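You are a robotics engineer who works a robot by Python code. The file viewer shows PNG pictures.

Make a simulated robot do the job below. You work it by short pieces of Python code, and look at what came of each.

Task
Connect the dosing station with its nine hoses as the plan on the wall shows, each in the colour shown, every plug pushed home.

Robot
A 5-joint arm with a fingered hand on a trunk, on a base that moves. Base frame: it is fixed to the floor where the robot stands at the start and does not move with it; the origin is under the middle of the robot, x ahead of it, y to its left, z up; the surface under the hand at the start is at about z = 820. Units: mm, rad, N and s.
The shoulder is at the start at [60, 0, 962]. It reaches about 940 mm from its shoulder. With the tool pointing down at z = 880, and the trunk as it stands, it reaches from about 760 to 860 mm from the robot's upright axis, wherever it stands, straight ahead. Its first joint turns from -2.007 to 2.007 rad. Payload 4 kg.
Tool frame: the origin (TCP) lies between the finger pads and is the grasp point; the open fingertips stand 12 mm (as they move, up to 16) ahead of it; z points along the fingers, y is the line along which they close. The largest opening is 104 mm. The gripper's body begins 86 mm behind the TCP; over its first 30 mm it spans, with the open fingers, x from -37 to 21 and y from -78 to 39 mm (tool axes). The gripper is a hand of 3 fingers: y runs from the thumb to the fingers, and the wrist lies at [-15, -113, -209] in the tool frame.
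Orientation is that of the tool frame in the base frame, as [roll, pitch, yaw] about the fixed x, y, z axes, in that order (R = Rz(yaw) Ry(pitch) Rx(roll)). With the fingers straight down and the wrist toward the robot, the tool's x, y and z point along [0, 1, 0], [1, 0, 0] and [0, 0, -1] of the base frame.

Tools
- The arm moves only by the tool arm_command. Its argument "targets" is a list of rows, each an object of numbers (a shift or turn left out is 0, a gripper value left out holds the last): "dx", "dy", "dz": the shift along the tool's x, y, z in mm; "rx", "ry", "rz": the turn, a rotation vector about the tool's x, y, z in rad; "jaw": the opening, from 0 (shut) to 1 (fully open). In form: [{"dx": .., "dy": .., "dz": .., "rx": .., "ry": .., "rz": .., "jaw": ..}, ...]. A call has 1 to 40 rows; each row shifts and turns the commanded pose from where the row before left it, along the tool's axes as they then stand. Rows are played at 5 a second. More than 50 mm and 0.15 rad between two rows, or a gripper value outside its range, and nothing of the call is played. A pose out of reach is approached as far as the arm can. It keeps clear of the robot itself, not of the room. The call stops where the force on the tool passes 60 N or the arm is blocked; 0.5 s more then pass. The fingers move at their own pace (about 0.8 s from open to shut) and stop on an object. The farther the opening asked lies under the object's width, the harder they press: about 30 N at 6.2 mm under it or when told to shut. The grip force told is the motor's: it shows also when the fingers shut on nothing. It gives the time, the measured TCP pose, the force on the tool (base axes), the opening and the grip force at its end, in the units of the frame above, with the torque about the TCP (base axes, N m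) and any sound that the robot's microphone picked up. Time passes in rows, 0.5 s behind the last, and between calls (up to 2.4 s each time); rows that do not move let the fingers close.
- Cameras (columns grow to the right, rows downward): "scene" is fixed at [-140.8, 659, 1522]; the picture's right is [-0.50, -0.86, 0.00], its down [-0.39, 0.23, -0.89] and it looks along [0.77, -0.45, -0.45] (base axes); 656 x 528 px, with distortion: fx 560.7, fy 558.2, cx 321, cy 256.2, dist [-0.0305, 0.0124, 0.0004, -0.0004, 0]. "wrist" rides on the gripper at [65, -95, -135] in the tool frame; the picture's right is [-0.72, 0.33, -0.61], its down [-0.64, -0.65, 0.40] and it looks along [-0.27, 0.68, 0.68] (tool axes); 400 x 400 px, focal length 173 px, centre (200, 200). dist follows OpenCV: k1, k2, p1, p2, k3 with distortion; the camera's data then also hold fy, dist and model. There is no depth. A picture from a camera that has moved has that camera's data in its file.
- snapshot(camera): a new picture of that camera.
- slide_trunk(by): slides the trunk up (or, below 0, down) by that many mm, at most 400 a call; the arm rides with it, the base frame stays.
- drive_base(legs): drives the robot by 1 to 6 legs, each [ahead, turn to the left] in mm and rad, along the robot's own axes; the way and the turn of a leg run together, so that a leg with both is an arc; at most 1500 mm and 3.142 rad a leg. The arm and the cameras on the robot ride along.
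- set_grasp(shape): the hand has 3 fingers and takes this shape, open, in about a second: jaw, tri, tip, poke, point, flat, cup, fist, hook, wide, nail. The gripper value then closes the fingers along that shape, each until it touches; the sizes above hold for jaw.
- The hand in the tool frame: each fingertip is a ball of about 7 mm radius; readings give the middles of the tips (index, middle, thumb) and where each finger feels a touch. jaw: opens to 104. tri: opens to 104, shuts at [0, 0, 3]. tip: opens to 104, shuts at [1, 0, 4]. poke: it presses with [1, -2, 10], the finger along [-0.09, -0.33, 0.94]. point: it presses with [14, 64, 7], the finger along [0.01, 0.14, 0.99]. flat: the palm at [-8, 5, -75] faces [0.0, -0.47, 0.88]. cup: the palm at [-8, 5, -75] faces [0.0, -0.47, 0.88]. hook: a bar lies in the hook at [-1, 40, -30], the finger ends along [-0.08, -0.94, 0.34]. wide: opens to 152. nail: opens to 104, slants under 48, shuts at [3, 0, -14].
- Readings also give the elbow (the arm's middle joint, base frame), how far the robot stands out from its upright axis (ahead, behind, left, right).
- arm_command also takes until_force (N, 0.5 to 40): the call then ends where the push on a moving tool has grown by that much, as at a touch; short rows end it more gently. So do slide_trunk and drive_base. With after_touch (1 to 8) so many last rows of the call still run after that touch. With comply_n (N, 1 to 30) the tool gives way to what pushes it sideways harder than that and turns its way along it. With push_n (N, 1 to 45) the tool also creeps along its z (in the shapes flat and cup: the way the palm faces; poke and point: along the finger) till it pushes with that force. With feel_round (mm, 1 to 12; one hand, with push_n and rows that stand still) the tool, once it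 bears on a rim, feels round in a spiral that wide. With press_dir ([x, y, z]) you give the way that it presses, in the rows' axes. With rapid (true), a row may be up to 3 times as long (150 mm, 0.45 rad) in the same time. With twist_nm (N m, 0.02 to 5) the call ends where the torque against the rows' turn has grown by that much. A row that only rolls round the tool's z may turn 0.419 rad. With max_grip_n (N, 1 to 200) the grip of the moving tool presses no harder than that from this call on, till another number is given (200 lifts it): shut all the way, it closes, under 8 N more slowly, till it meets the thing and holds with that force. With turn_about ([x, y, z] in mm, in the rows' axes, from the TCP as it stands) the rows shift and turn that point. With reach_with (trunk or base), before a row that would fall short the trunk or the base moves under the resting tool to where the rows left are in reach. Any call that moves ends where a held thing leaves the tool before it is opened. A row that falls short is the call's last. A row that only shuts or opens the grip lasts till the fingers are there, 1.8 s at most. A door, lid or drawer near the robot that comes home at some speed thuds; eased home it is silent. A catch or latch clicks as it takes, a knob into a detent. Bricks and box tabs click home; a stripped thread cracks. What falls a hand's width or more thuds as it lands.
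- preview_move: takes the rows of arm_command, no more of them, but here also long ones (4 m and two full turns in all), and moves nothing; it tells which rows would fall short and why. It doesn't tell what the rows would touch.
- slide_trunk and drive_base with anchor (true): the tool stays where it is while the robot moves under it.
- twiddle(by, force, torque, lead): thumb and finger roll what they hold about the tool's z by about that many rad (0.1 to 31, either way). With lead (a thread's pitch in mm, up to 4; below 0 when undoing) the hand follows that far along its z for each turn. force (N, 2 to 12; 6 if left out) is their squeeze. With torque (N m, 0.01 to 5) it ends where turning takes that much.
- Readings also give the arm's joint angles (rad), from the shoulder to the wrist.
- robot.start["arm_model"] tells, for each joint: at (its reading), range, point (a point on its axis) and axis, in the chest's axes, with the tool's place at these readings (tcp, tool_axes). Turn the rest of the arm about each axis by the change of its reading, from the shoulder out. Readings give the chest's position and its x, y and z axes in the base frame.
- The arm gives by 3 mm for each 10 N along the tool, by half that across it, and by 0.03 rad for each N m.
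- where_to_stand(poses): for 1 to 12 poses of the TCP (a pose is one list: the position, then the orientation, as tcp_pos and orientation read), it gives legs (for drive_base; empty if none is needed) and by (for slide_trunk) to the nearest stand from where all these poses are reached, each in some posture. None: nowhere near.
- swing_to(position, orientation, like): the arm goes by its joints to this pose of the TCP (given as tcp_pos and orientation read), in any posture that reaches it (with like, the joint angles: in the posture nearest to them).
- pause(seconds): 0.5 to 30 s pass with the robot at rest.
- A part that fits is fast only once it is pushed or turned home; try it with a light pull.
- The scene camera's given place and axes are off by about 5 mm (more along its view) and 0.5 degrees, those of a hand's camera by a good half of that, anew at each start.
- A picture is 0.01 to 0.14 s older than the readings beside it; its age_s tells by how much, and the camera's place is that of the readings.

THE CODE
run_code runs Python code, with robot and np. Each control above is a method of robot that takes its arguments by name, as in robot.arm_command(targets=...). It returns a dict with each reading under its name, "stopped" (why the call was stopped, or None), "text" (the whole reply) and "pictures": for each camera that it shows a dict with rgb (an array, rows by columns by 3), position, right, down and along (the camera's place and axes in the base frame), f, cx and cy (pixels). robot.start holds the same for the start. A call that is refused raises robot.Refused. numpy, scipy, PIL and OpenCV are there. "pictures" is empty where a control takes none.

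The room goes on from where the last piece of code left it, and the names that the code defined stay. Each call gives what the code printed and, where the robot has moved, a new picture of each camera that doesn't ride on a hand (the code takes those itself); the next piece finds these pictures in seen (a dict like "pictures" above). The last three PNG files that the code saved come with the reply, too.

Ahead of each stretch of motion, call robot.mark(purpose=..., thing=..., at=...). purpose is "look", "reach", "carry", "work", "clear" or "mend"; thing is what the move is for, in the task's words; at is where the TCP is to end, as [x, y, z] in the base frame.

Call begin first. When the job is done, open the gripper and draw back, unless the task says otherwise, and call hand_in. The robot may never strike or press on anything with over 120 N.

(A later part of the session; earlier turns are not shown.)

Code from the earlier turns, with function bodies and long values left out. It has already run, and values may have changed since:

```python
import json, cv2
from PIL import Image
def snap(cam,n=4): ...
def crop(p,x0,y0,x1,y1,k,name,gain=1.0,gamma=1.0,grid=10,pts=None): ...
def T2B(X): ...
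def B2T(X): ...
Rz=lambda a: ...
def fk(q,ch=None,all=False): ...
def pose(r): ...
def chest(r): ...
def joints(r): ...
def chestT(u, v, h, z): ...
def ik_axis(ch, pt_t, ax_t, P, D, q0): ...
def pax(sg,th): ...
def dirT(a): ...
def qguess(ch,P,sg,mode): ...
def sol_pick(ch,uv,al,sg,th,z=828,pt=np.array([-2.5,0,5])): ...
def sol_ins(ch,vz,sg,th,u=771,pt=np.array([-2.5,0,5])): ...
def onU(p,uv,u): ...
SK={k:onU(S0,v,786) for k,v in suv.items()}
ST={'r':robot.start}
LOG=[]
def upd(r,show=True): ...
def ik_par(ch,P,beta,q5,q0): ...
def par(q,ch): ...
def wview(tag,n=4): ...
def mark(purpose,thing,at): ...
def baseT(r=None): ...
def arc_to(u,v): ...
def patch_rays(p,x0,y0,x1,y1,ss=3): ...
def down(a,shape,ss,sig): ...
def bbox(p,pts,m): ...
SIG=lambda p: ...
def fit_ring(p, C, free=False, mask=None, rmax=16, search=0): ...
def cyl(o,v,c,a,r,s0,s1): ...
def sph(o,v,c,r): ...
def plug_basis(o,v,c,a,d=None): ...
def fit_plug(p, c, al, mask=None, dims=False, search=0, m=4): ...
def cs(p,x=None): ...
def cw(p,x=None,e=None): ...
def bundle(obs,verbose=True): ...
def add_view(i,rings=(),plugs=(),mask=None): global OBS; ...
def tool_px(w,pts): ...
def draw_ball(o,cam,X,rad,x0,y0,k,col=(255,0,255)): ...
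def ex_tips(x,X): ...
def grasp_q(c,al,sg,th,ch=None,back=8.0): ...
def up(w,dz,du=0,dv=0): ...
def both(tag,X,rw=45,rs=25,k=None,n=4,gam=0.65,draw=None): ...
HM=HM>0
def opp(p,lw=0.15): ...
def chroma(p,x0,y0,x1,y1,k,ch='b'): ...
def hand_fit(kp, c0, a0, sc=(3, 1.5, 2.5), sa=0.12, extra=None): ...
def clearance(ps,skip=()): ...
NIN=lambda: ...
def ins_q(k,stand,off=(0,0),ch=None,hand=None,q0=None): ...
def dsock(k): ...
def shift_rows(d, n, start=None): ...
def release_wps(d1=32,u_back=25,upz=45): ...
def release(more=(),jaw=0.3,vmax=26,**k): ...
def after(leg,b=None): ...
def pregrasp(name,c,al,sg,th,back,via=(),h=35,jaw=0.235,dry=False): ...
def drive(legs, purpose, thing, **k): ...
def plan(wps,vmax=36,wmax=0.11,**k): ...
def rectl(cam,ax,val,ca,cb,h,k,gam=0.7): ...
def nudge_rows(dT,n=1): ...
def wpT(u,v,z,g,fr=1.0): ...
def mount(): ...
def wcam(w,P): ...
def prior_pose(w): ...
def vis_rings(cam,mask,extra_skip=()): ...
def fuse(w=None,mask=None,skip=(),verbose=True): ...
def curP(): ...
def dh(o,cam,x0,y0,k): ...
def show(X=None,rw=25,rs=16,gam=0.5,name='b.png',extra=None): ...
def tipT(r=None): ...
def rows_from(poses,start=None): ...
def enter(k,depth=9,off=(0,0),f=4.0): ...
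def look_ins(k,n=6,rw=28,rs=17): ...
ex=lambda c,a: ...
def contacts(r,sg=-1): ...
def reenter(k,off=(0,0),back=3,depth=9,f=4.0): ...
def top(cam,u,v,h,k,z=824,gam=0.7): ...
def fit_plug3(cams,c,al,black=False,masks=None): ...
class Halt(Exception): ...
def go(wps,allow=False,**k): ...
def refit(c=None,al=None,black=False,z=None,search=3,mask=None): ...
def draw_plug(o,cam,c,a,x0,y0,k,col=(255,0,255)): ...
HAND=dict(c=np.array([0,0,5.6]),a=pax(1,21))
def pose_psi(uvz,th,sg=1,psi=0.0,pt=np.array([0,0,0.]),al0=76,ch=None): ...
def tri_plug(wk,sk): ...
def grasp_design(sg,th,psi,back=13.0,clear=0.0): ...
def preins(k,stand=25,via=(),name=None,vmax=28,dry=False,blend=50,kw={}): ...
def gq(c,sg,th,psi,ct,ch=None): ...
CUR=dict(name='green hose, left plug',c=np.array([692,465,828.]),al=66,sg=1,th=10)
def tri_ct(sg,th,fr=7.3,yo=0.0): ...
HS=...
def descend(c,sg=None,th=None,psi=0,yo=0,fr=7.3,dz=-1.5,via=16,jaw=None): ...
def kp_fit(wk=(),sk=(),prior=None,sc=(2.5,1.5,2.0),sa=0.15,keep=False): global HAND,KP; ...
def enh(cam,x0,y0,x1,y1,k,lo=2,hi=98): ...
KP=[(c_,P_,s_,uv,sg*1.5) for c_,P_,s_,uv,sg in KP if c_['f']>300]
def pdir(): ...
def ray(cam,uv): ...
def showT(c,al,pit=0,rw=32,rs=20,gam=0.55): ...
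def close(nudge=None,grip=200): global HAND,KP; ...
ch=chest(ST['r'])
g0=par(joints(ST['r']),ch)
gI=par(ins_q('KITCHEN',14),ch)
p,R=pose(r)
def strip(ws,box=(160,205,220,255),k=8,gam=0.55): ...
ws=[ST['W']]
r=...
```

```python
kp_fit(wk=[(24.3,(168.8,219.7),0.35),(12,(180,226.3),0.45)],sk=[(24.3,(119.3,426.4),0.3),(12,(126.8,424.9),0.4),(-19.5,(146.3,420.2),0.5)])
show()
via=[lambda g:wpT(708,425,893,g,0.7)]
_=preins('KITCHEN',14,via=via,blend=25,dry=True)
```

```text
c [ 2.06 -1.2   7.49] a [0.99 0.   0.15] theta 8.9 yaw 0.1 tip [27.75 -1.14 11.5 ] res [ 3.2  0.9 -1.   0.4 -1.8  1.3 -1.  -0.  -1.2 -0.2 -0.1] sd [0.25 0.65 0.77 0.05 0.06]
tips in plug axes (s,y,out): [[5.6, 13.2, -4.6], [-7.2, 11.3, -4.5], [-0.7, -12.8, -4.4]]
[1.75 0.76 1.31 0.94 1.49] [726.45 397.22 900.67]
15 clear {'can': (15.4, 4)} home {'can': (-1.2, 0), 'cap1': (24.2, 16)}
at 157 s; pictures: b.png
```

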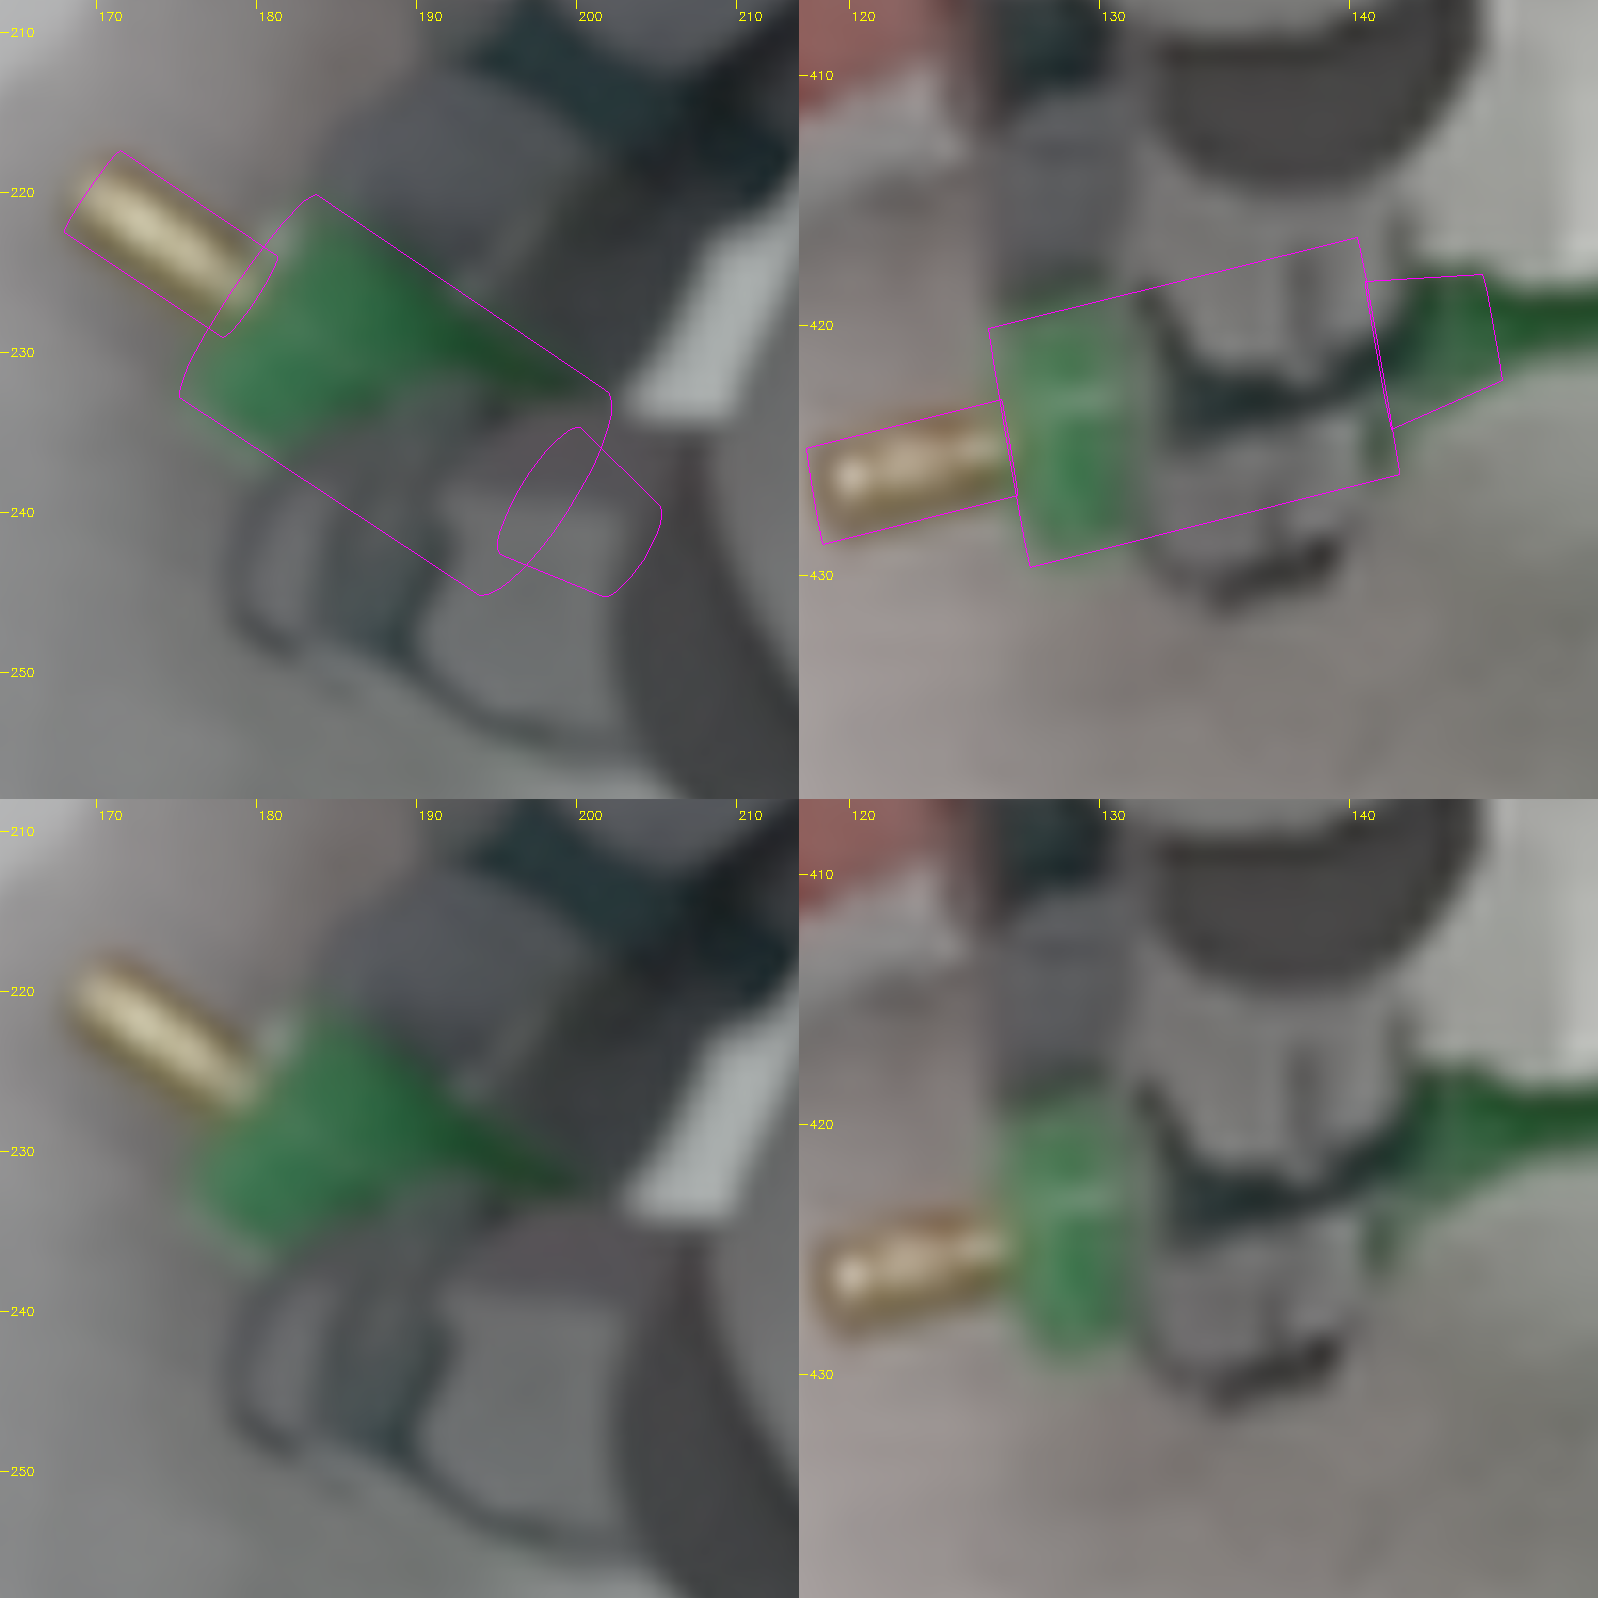

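```python
def same_pose(r1,r2): return np.allclose(r1['tcp_pos'],r2['tcp_pos'],atol=0.25)
def curP():
    w=ST.get('W')
    return w['P'] if w is not None and 'P' in w and (w['read']['t']==ST['r']['t'] or same_pose(w['read'],ST['r'])) else pose(ST['r'])
ST['W']['read']=LOG[-1]
kp_fit(wk=[(24.3,(168.8,219.7),0.35),(12,(180,226.3),0.45)],sk=[(24.3,(119.3,426.4),0.3),(12,(126.8,424.9),0.4),(-19.5,(146.3,420.2),0.5)])
via=[lambda g:wpT(706,425,893,g,0.7)]
r=preins('KITCHEN',14,via=via,blend=25)
```

```text
c [ 2.79 -1.32  7.51] a [ 0.99 -0.02  0.12] theta 7.2 yaw -1.2 tip [28.58 -1.87 10.75] res [ 1.6  0.3 -2.2 -0.2 -0.2  0.4  0.3 -0.6 -0.2 -0.4  0. ] sd [0.24 0.64 0.76 0.05 0.05]
tips in plug axes (s,y,out): [[4.7, 13.4, -4.4], [-8.1, 11.2, -4.7], [-1.0, -12.7, -4.4]]
[1.75 0.78 1.27 1.   1.49] [725.91 397.16 900.64]
15 clear {'can': (15.6, 4), 'cap1': (28.7, 16)} home {'can': (-0.4, 2), 'cap1': (22.3, 16)}
15 rows max 8.7 0.117 every row is in reach
t 160.7 stop None tcpT [725.8  398.45 899.7 ] F_T [0.33 0.15 0.8 ] Tq [0.   0.   0.04] w 7.5 gf 30.3 tips [[10.9, 9.6, 3.0], [-6.3, 11.1, 3.2], [1.7, -13.1, 2.8]] q [1.75 0.78 1.27 1.   1.49] base [101.14 406.92] 90.1 cz 1049.7 {'touch': [[9.5, 5.6, 5.7], [-6.0, 8.0, 4.3], [1.0, -9.4, 4.6]], "joints allow a turn about the tool's z of": [0.349, -0.175]}
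  err [-0.11  1.29 -0.94] [1.7 1.6 3.8]
(array([755.54, 403.62, 894.68]), array([-0.11, -0.09])) [769.67 402.12 895.66]
fuse [] shift [0. 0. 0.] res [] vs reading [-0.77 -0.18  0.32]
tip-socket [-14.9    1.3   -0.64] [-0.12 -0.04]
at 161 s; pictures: scene, a.png, b.png
```

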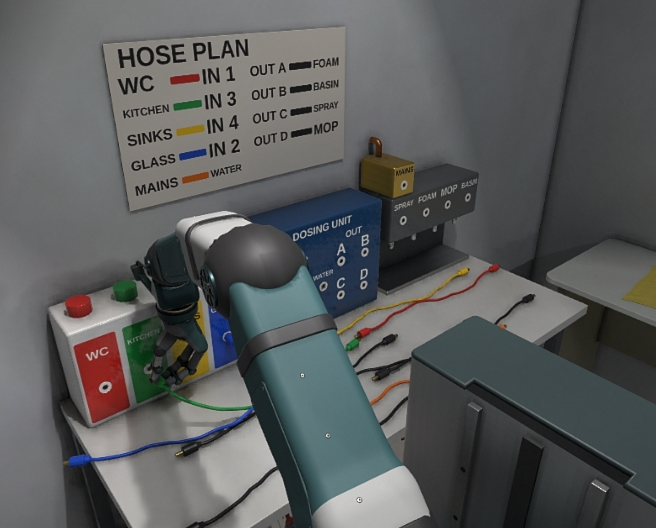

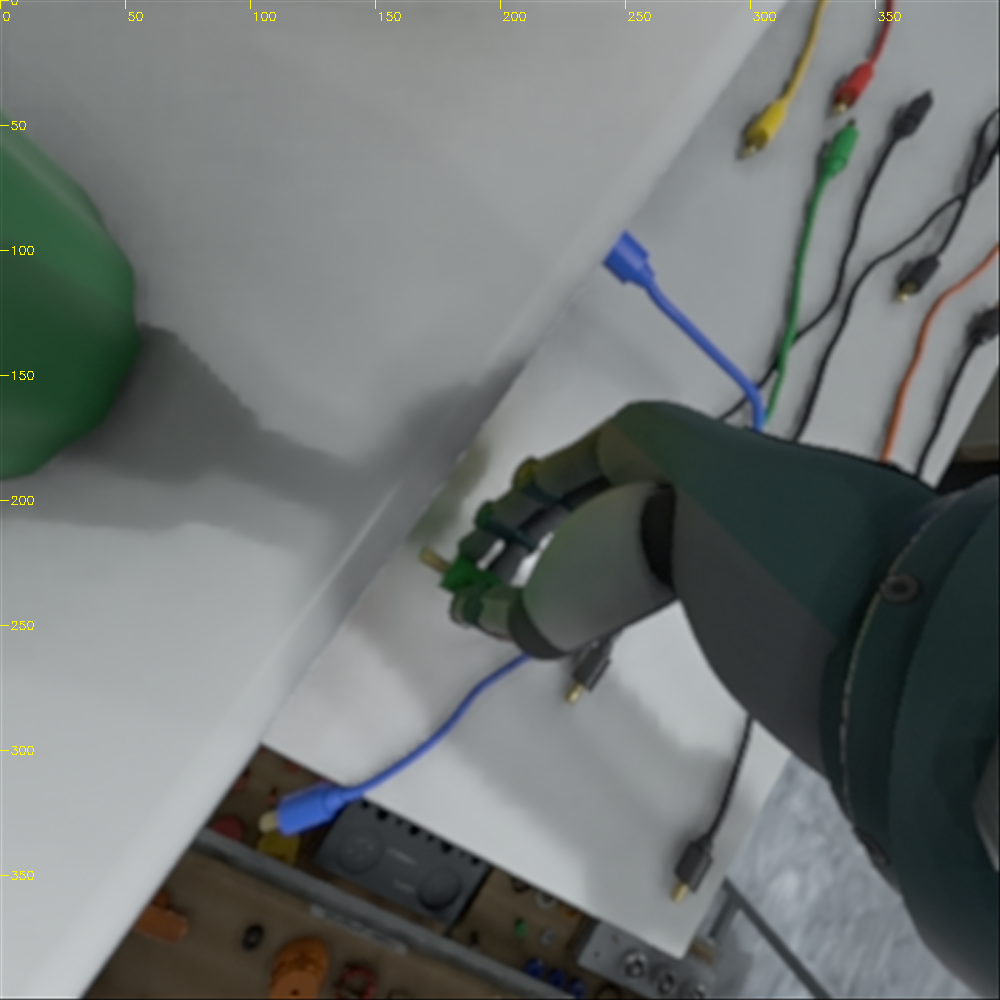

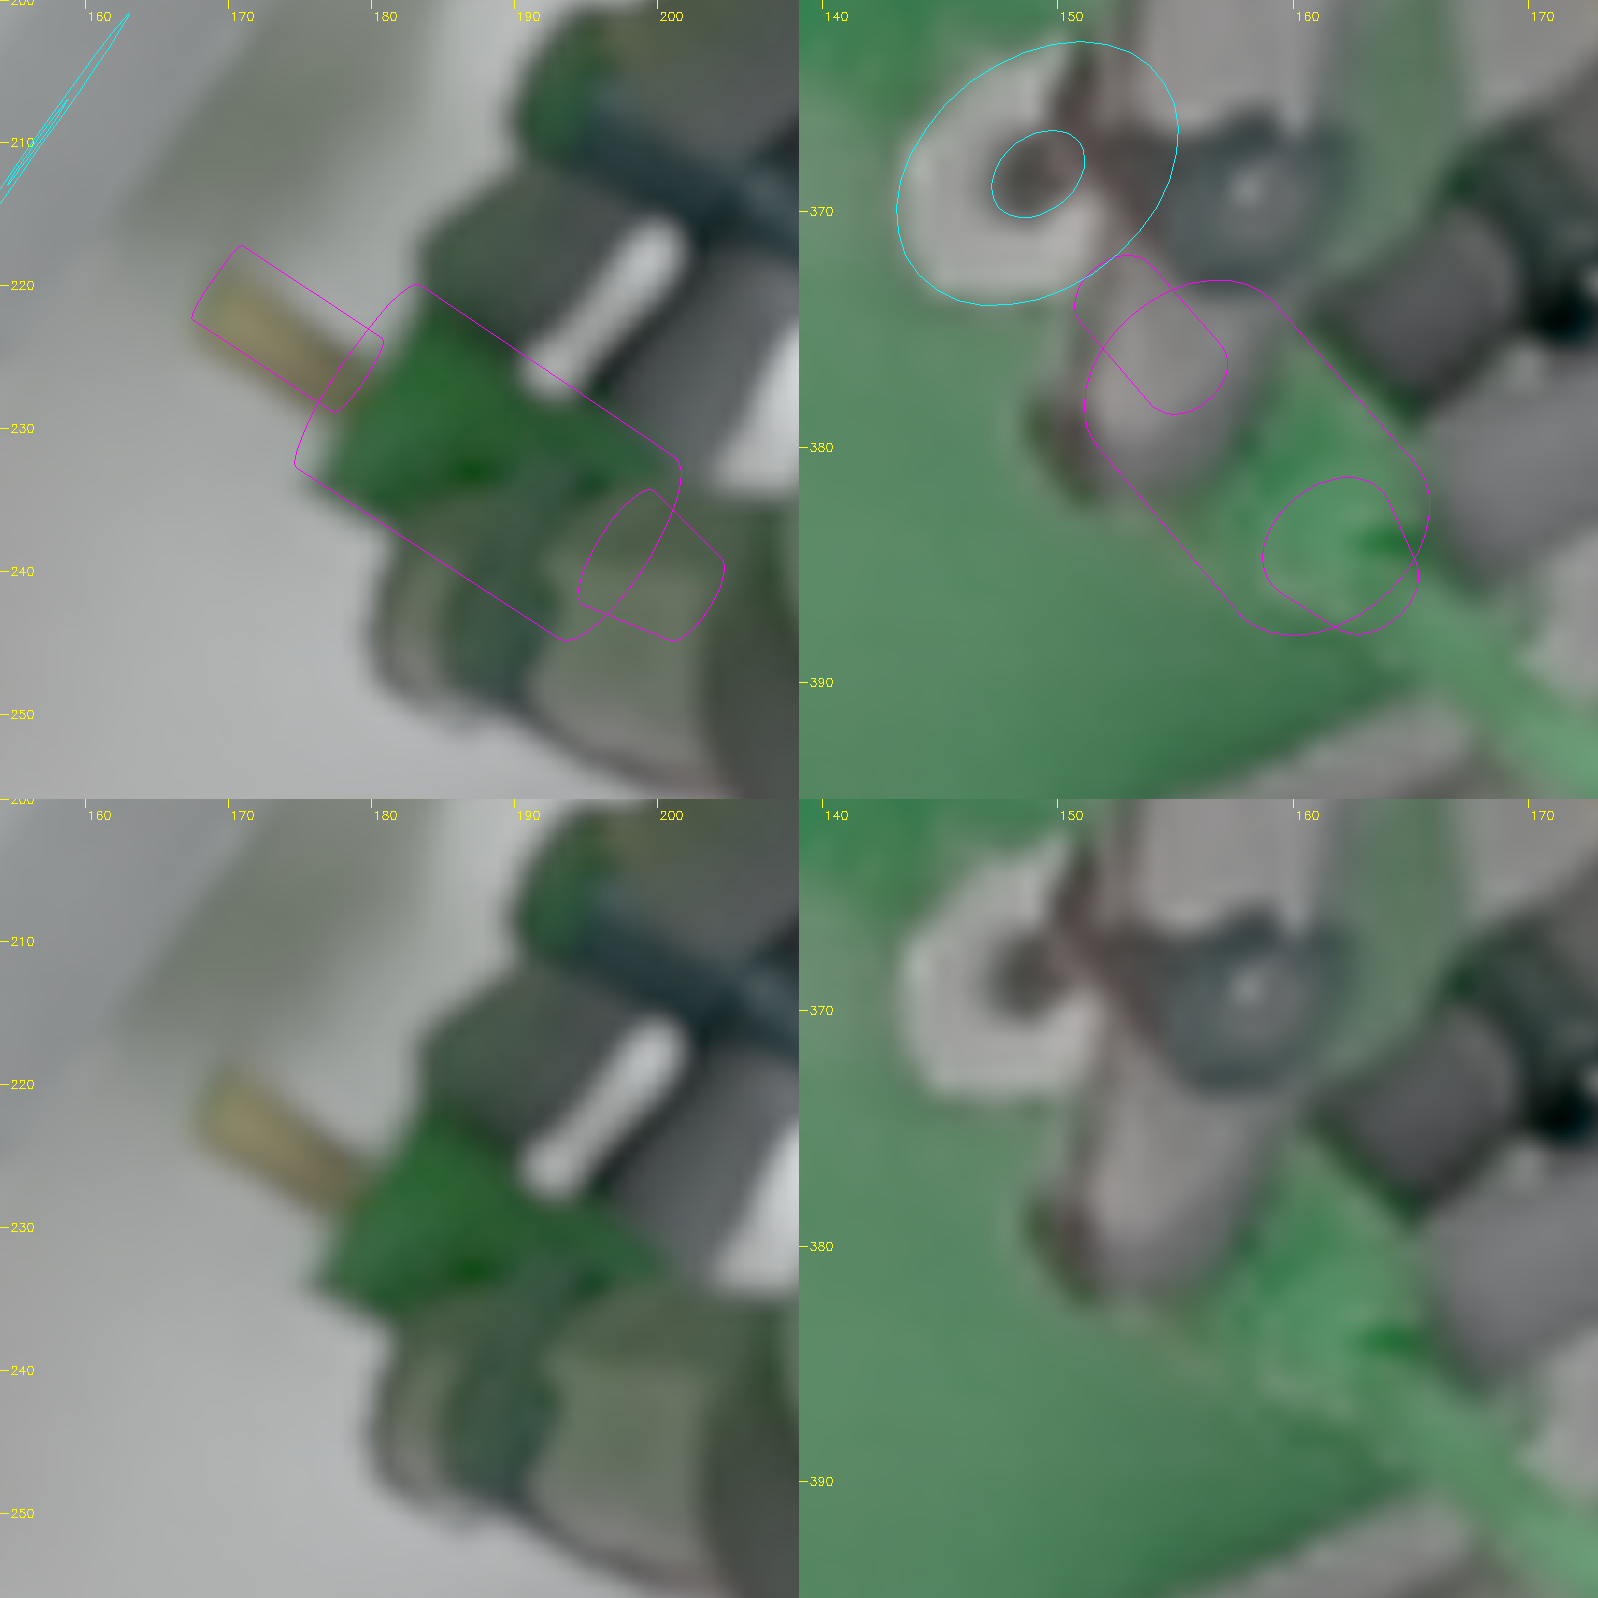

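```python
KP=[(c_,P_,s_,uv,sg*2) for c_,P_,s_,uv,sg in KP if c_['f']>300]
kp_fit(wk=[(24.3,(168.6,221.2),0.3),(12,(180.2,227.8),0.45)],sk=[(-13,(161.5,383.8),0.8),(-19.5,(163.5,386.0),0.6),(-28,(166,388.2),1.0)],keep=True)
print(tipT()[0]-SK['KITCHEN'],tipT()[1])
def enter(k,depth=8,off=(0,0),f=2.5,step=1.1,pre=1.0):
    ch=chest(ST['r']); st=(SK[k]-tipT()[0])[0]
    g1=par(ins_q(k,pre,off),ch); gm=par(ins_q(k,min(6,max(st-3,pre+0.5)),off),ch)
    qs,ps=plan([gm,g1],vmax=3.5,wmax=0.04,blend=2,ease=1); q=qs[-1]
    for d in np.arange(-pre+step,depth+1e-6,step):
        q=ins_q(k,-d,off,q0=q); ps.append(fk(q,ch))
    mark('work','push the plug into '+k,ps[-1][0]); rows=rows_from(ps); print(len(rows),'rows, slow from',len(qs)+1)
    r=upd(robot.arm_command(targets=rows,until_force=f)); t,a=tipT(); print('tip-socket',t-SK[k],a); return r
r=enter('KITCHEN')
look_ins('KITCHEN')
```

```text
c [ 2.54 -2.24  6.75] a [ 0.99 -0.08  0.11] theta 6.5 yaw -4.5 tip [28.3  -4.27  9.67] res [ 0.4  0.8  0.5 -0.1  0.1 -0.5  1.6  0.3 -2.6 -1.2  0.4  0.2  0.2 -0.2  0.   0.3  0.7] sd [0.36 0.48 0.71 0.04 0.05]
tips in plug axes (s,y,out): [[6.9, 12.4, -4.7], [-10.2, 12.6, -2.5], [-0.4, -10.9, -3.8]]
[-15.26   2.63   1.62] [2.09 2.42]
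14 rows, slow from 7
t 162.2 stop stopped in row 5: the held thing left the tool; the commanded pose is now the measured one tcpT [731.2  396.71 899.7 ] F_T [-0.72 -0.09  0.5 ] Tq [ 0.    0.   -0.01] w 0.0 gf 25.0 tips [[10.5, 5.3, 5.1], [-9.8, -4.1, 0.3], [2.2, 9.9, -3.4]] q [1.75 0.81 1.21 1.06 1.53] base [101.14 406.92] 90.1 cz 1049.7 {"joints allow a turn about the tool's z of": [0.175, 0.0], 'stopped in row 5': 'the held thing left the tool; the commanded pose is now the measured one'}
tip-socket [-8.97  0.07  0.57] [0.09 0.92]
fuse [] shift [0. 0. 0.] res [] vs reading [-0.83  0.6   0.62]
tip-socket [-9.81  0.67  1.17] [0.1  0.89]
at 162 s; pictures: scene, a.png, b.png
```

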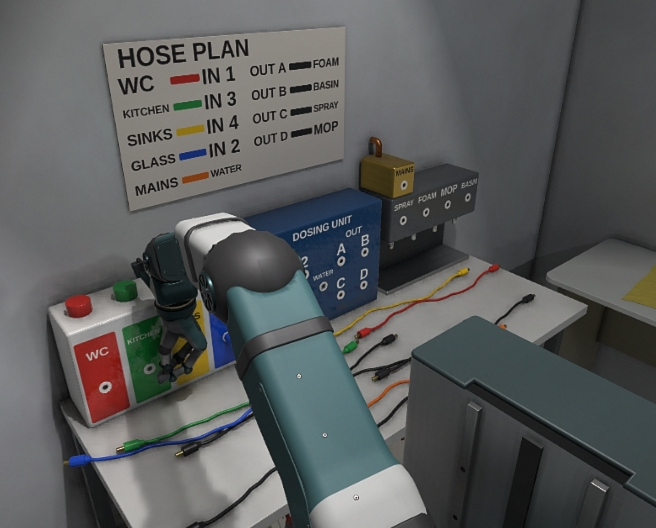

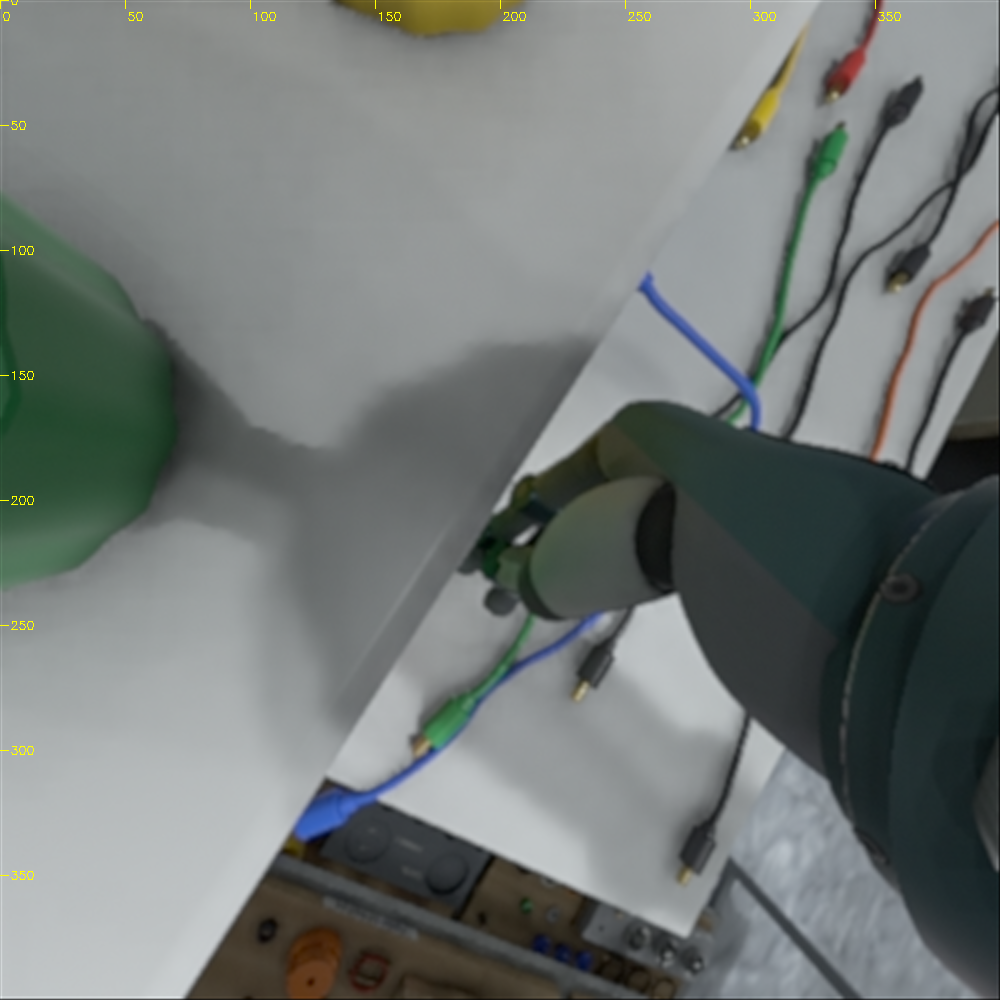

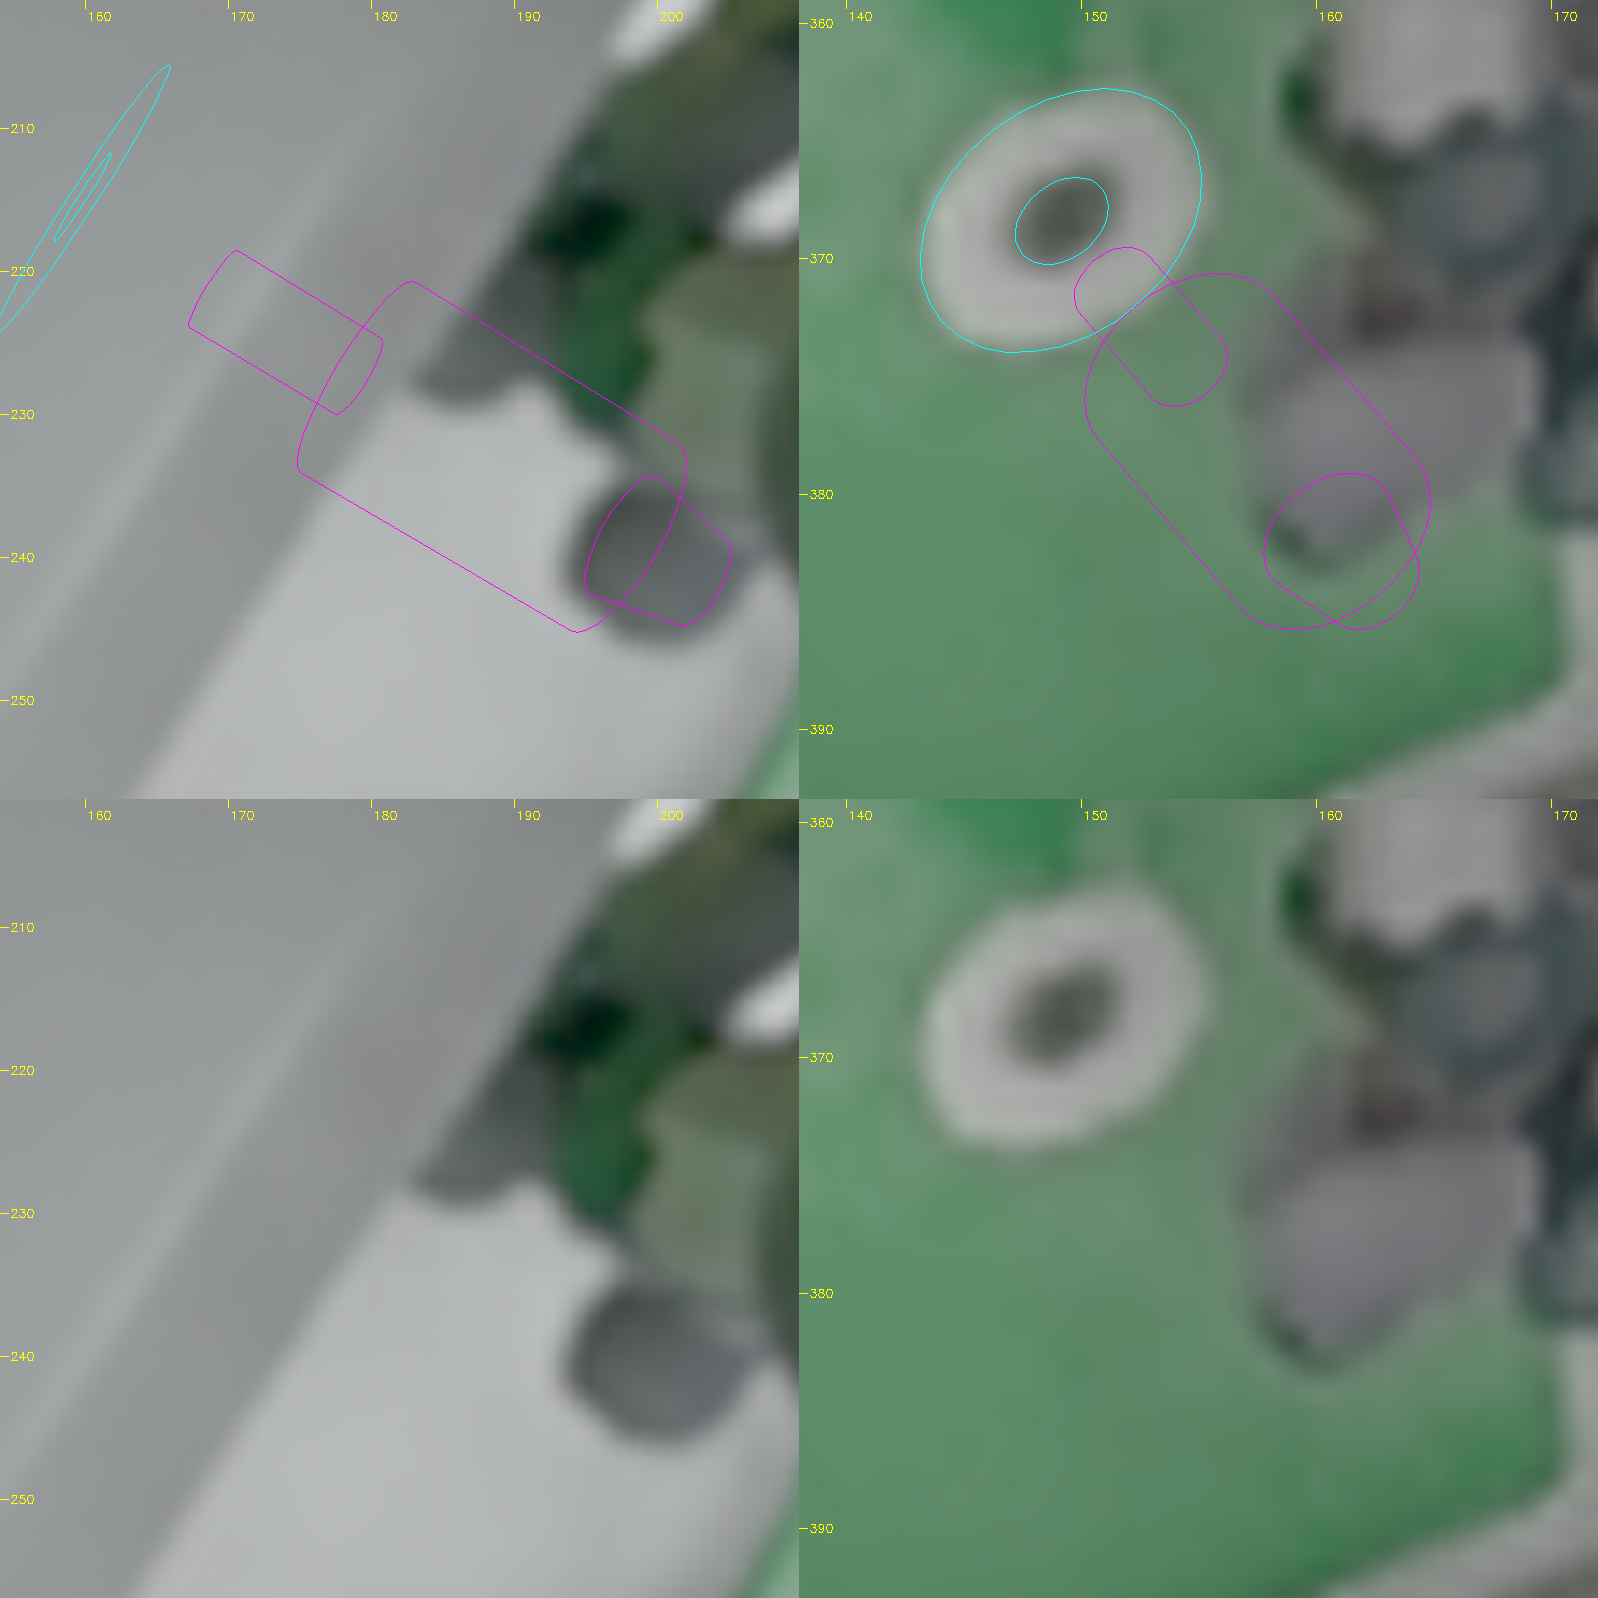

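```python
s=snap('scene',6); w=wview('chk',6); ST['S']=s; ST['W']=w; w['P']=prior_pose(w)
wc=wcam(w,w['P']); sc=cs(s)
Image.fromarray(np.hstack([top(wc,680,480,60,6.66,z=826),top(sc,680,480,60,6.66,z=826)])).save('a.png')
o=refit([686,478],75,search=6,mask=np.ones_like(HM))
```

```text
[682.86 484.74 828.4 ] 73.6 6.2
[684.72 482.32 828.4 ] 74.4 6.2
at 162 s; pictures: a.png, b.png
```

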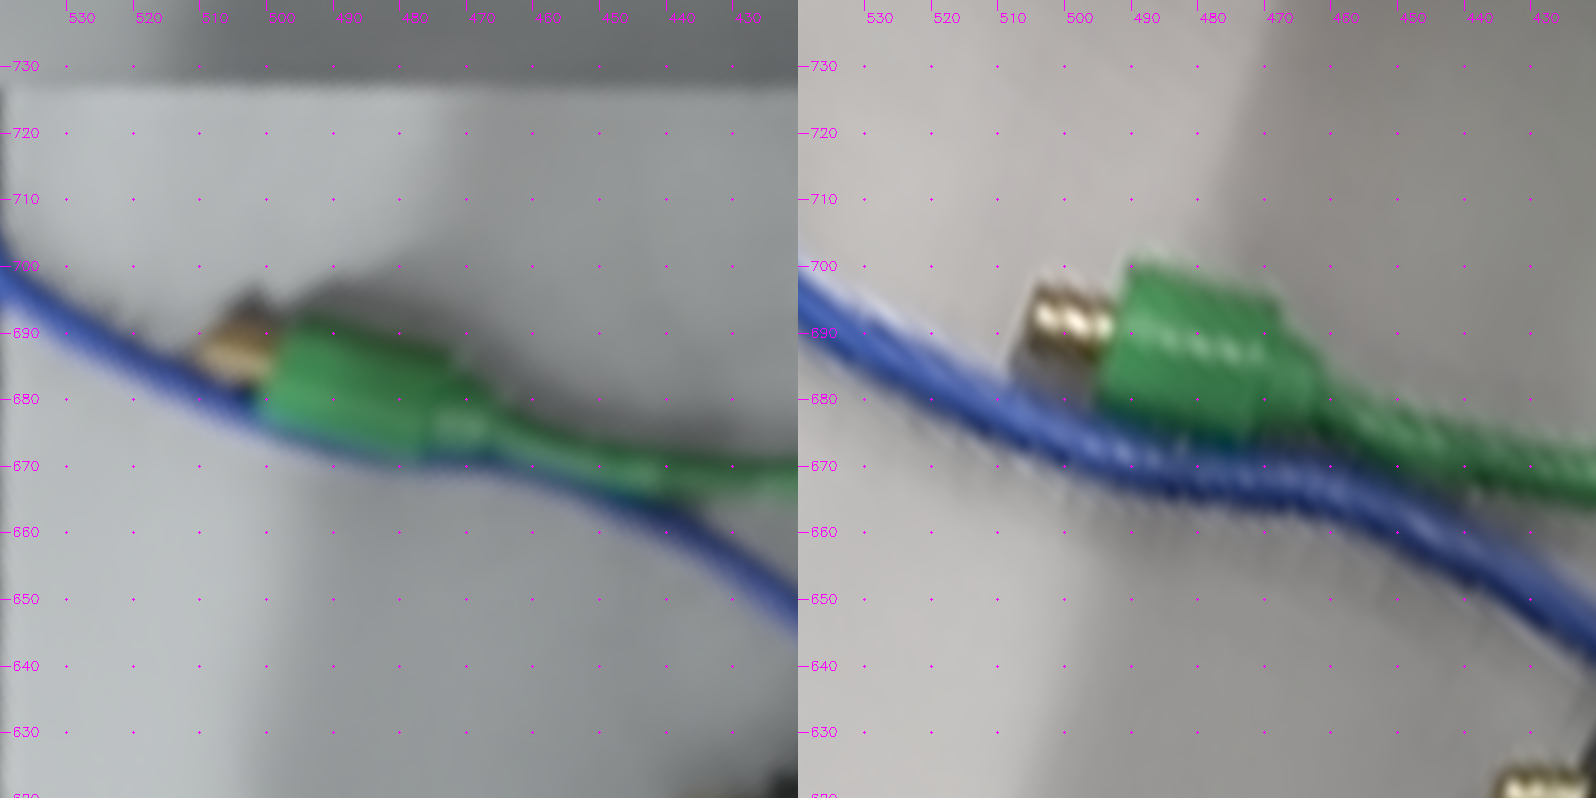

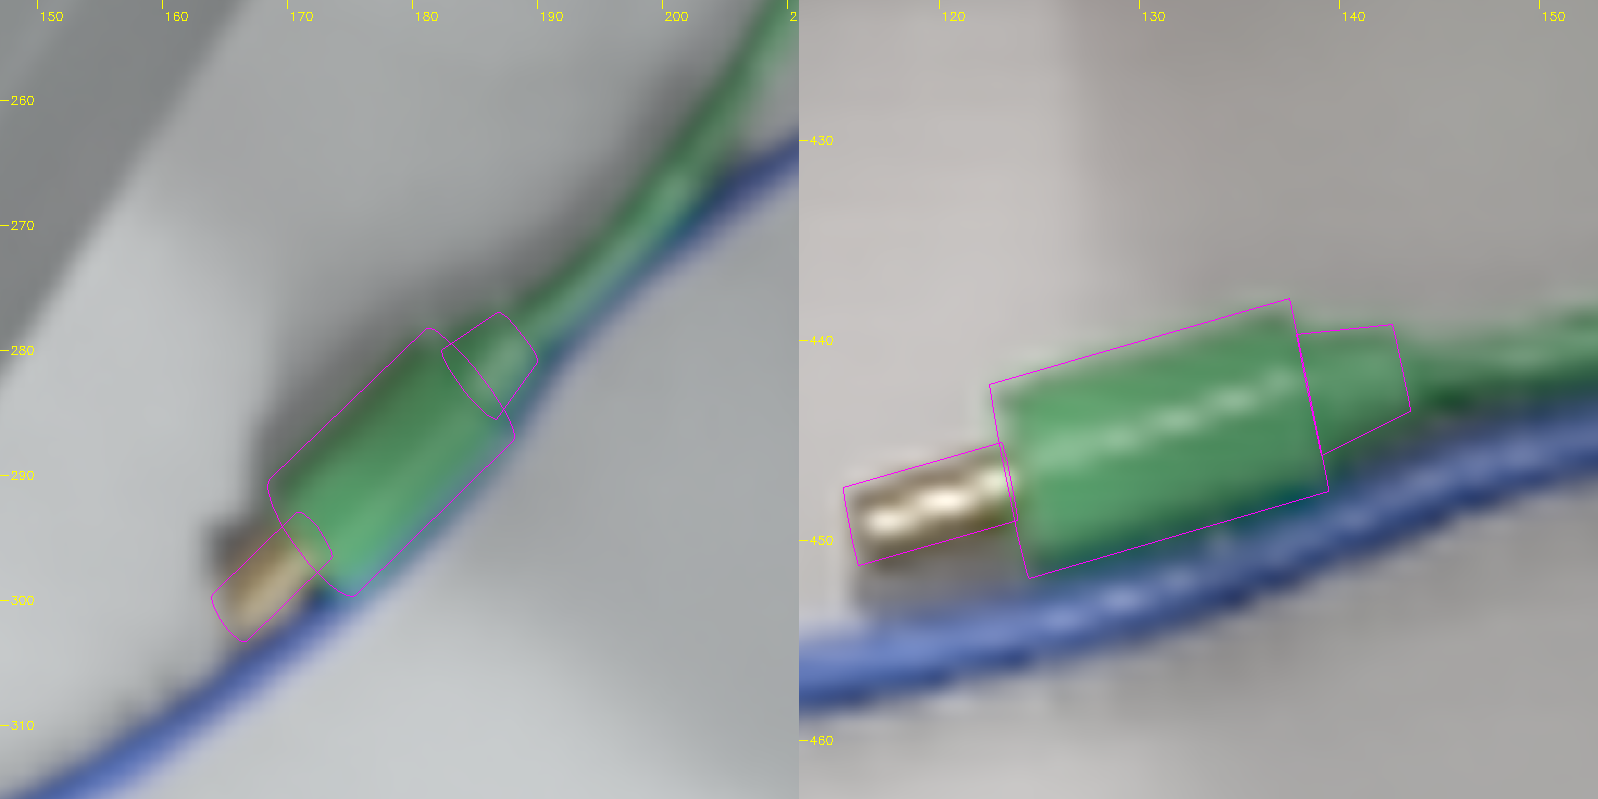

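```python
for l in LOG: print(l['t'],l['gripper_force'],B2T(l['wrist_torque']).round(2),B2T(l['force']).round(1),end=' | ')
fr=[l for l in LOG if l['gripper_force']<1 and not l.get('touch')]
print('\nfree',np.mean([B2T(l['wrist_torque']) for l in fr],0).round(3),np.std([B2T(l['wrist_torque']) for l in fr],0).round(3),np.mean([B2T(l['force']) for l in fr],0),np.std([B2T(l['force']) for l in fr],0))
print(robot.start['text'][:1500])
```

```text
2.5 0.2 [-0.01  0.03  0.01] [-0.6 -0.1 -0.3] | 11.5 0.1 [ 0.    0.   -0.04] [-0.  -0.3  0.3] | 16.4 0.1 [-0.02  0.01 -0.02] [ 0.7  0.6 -0.2] | 19.2 0.0 [-0.02 -0.03 -0.02] [-0.3 -0.4 -0.8] | 21.5 0.0 [ 0.02 -0.01 -0.01] [-0.3 -0.3  1.1] | 23.8 24.5 [-0.06  0.01 -0.03] [-0.5  0.8  4.4] | 26.1 24.9 [ 0.01  0.02 -0.05] [ 0.2  0.5 -0.5] | 29.8 25.1 [-0.03 -0.01  0.04] [ 0.1 -0.4  0.4] | 32.5 24.6 [-0.01  0.    0.01] [ 0.7  0.8 -0.9] | 37.8 24.6 [0.02 0.05 0.02] [-3.2  1.1  1.4] | 41.6 24.8 [-0.06  0.15  0.07] [-22.8   2.4   0.6] | 42.9 24.5 [0.01 0.05 0.07] [-7.6  3.2 -0.5] | 43.8 24.9 [0.03 0.04 0.06] [1.6 0.4 1. ] | 44.5 24.6 [-0.01  0.    0.06] [ 4.2  1.2 -0.2] | 48.7 0.0 [-0.   -0.02  0.  ] [ 0.1 -0.3  0.2] | 50.4 0.1 [-0.02  0.    0.05] [-0.3  0.2  0.2] | 53.4 0.1 [-0.03 -0.03  0.  ] [-0.4 -0.3 -0.1] | 55.6 0.0 [ 0.02 -0.03  0.03] [0.  0.7 2.5] | 57.3 17.6 [-0.03 -0.02 -0.01] [0.3 0.1 1.5] | 59.0 17.3 [-0.03 -0.01  0.01] [-0.2  1.6  0.2] | 63.1 17.6 [ 0.02 -0.02  0.02] [-0.6 -0.1 -0.9] | 65.8 21.0 [-0.01  0.03 -0.04] [-3.3  0.2 -1. ] | 67.2 17.6 [-0.04  0.02 -0.01] [-0.4  0.2  0.5] | 68.5 21.2 [-0.   -0.01  0.02] [-0.8 -0.4 -0.8] | 69.6 19.0 [-0.04 -0.01  0.  ] [ 0.7  0.4 -0.3] | 75.0 0.1 [ 0.01 -0.03  0.01] [-0.6  0.7  0.4] | 76.9 0.1 [-0.   -0.01 -0.01] [-0.  -0.3 -0.9] | 77.8 0.1 [ 0.03  0.02 -0.01] [-0.3 -0.1 -0.5] | 79.3 0.1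 [0. 0. 0.] [0.8 1.  0.2] | 82.1 0.1 [ 0.02 -0.05  0.01] [ 0.5 -0.1  1.1] | 84.4 30.1 [ 0.02 -0.02 -0.01] [ 0.7 -1.  -0.2] | 85.6 30.2 [-0.04  0.02 -0.03] [-0.9 -0.3  0. ] | 90.1 30.4 [-0.02 -0.04  0.02] [-0.5 -0.1 -0.1] | 91.6 29.8 [0.02 0.01 0.01] [0.3 0.1 0.7] | 92.5 0.0 [ 0.01 -0.04 -0.01] [-0.1  0.3 -0.4] | 94.8 15.7 [ 0.01 -0.01  0.  ] [-0.1  0.4  0.3] | 95.7 0.0 [-0.   -0.01 -0.03] [0.  0.8 0. ] | 97.2 0.0 [-0.01 -0.05  0.02] [0.1 0.1 0.3] | 99.2 0.1 [-0.03  0.02 -0.03] [-0.3 -0.5  0.9] | 100.7 10.0 [ 0.02 -0.04 -0.03] [ 0.1 -1.1  4. ] | 102.6 4.0 [ 0.03  0.02 -0.02] [ 0.1 -0.1 -0.6] | 107.5 6.7 [ 0.02 -0.    0.01] [ 0.9 -1.2 -0.9] | 111.5 0.1 [-0.01 -0.04 -0.02] [0.2 0.1 0.3] | 112.4 0.1 [-0.   -0.02  0.02] [ 0.3  0.5 -0.8] | 118.5 0.1 [-0.03 -0.02  0.03] [ 0.   0.2 -0.4] | 121.1 0.0 [-0.01  0.04  0.03] [-0.2  0.6  0.6] | 123.2 0.0 [ 0.01 -0.05  0.02] [0.4 0.  0.9] | 125.1 15.3 [ 0.03  0.02 -0.02] [-1.4 -0.2  1.3] | 126.6 15.3 [ 0.05 -0.01 -0.01] [0.7 0.9 0.1] | 130.7 15.3 [ 0.02 -0.01  0.04] [ 1.2  0.1 -0.4] | 132.9 15.6 [ 0.03 -0.01 -0.03] [-0.1  0.6 -0.5] | 141.4 20.6 [0.   0.   0.05] [-1.   0.9 -0.4] | 145.9 10.1 [0.   0.01 0.  ] [0.8 0.3 0.3] | 148.4 0.0 [0.02 0.02 0.  ] [ 0.7 -0.2  0.2] | 149.9 0.1 [ 0.02  0.01 -0.02] [ 0.4 -0.3  1.2] | 152.1 0.0 [-0.02 -0.03  0.  ] [-1.2 -1.1  3.1] | 153.6 30.2 [ 0.03 -0.   -0.05] [ 0.3 -0.5  0.3] | 155.3 30.3 [ 0.03 -0.04  0.02] [0.4 0.6 0.2] | 156.5 29.9 [-0.01 -0.01  0.  ] [ 0.3 -0.7 -0.8] | 157.5 30.5 [0.05 0.04 0.02] [ 0.6  0.5 -0.5] | 160.7 30.3 [0.   0.   0.04] [0.3 0.2 0.8] | 162.2 25.0 [ 0.    0.   -0.01] [-0.7 -0.1  0.5] | 
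free [-0.   -0.01 -0.  ] [0.02 0.03 0.02] [0.04 0.13 0.03] [0.39 0.41 0.55]
t: 0.0
tcp_pos: [683.6, 2.4, 1203.5]
orientation: [-3.141, 0.01, 1.565]
force: [-0.3, -0.1, -0.5]
wrist_torque: [0.03, 0.03, 0.03]
width: 103.6
gripper_force: 0.1
shape: jaw
fingertips: [[7.3, 58.1, 3.6], [-11.4, 58.8, 4.1], [0.1, -58.8, 2.4]]
joint angles: [0.019, 0.508, 0.0, 0.665, 0.0, 1.323, -0.016]
elbow: [259.4, -1.8, 1242.1]
trunk travel left (down, up): [-475.0, 515.0]
robot x, y, heading: [0.2, 3.6, -0.001]
stands out: [760.0, 286.0, 326.0, 326.0]
chest position: [0.3, -1.1, 962.3]
chest axes: [[1.0, 0.0, 0.0], [0.0, 1.0, -0.0001], [0.0, 0.0001, 1.0]]
at 162 s; pictures: none, as the robot has not moved
```

```python
TIPT=np.array([[6,13,4.0],[-11.2,13,4.0],[0,-13,2.7]])
def tri_ct(sg,th,fr=7.3,yo=0.0,dd=None):
    a=pax(sg,th); t=np.radians(th); d=np.array([-sg*np.sin(t),0,np.cos(t)])
    ends=np.array([[6-sg*3.7,20,12],[-11.2-sg*3.7,20,12],[-sg*3.5,-23,12.3]])
    front=(TIPT@a).max()+fr; low=(ends@d).max()
    return (front-12)*a+((low-8) if dd is None else dd)*d+np.array([0,-0.7+yo,0])
HS[0,0]=6; HS[1,0]=-11.2; HS[2,0]=7; HS[3,0]=-12; HS[4]=[9,38,-32,10]; HS[5]=[-13,38,-32,10]
ch=chest(ST['r']); g0=par(joints(ST['r']),ch)
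CUR=dict(name='green hose, left plug',c=np.array([683.5,483.3,829.5]),al=74,sg=1,th=11)
q,e,al=gq(CUR['c'],1,11,0,tri_ct(1,11),ch); g=par(q,ch); print(al)
mark('mend',CUR['name'],g[:3]); r=upd(robot.set_grasp(shape='jaw'))
wps=[wpT(695,420,900,g,0.3),up(g,32)]; qs,ps=plan(wps,vmax=26); print(clearance(ps))
r=go(wps,jaw=0.27,vmax=26)
both('pre green L',T2B(CUR['c']),rw=36,rs=20); fuse(mask=HM)
```

```text
74.37207102614968
t 163.2 stop None tcpT [731.3  396.69 899.6 ] F_T [-0.62  0.6  -0.3 ] Tq [-0.02  0.03 -0.05] w 97.1 gf 0.0 tips [[7.0, 53.1, 5.0], [-9.9, 56.2, 5.2], [-0.1, -50.8, 4.3]] q [1.75 0.81 1.21 1.06 1.53] base [101.14 406.92] 90.1 cz 1049.7 {}
{'can': (23.5, 11), 'cap1': (25.9, 16)}
16 rows max 10.0 0.114 every row is in reach
t 167.1 stop None tcpT [685.2  480.02 868.1 ] F_T [-0.08  0.82 -0.6 ] Tq [ 0.04 -0.03 -0.03] w 28.3 gf 0.1 tips [[6.2, 21.1, 3.3], [-10.6, 21.2, 4.3], [-0.4, -21.9, 2.8]] q [1.6  0.54 1.91 0.02 0.31] base [101.14 406.92] 90.1 cz 1049.7 {"joints allow a turn about the tool's z of": [0.0, 0.0]}
  err [ 1.55 -1.21 -0.02] [ 0.2  0.3 -3.6]
fuse ['WC'] shift [-0.01 -0.56  0.26] res [0.1 0. ] vs reading [-0.87  0.09  0.28]
at 167 s; pictures: scene, b.png, a.png
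```

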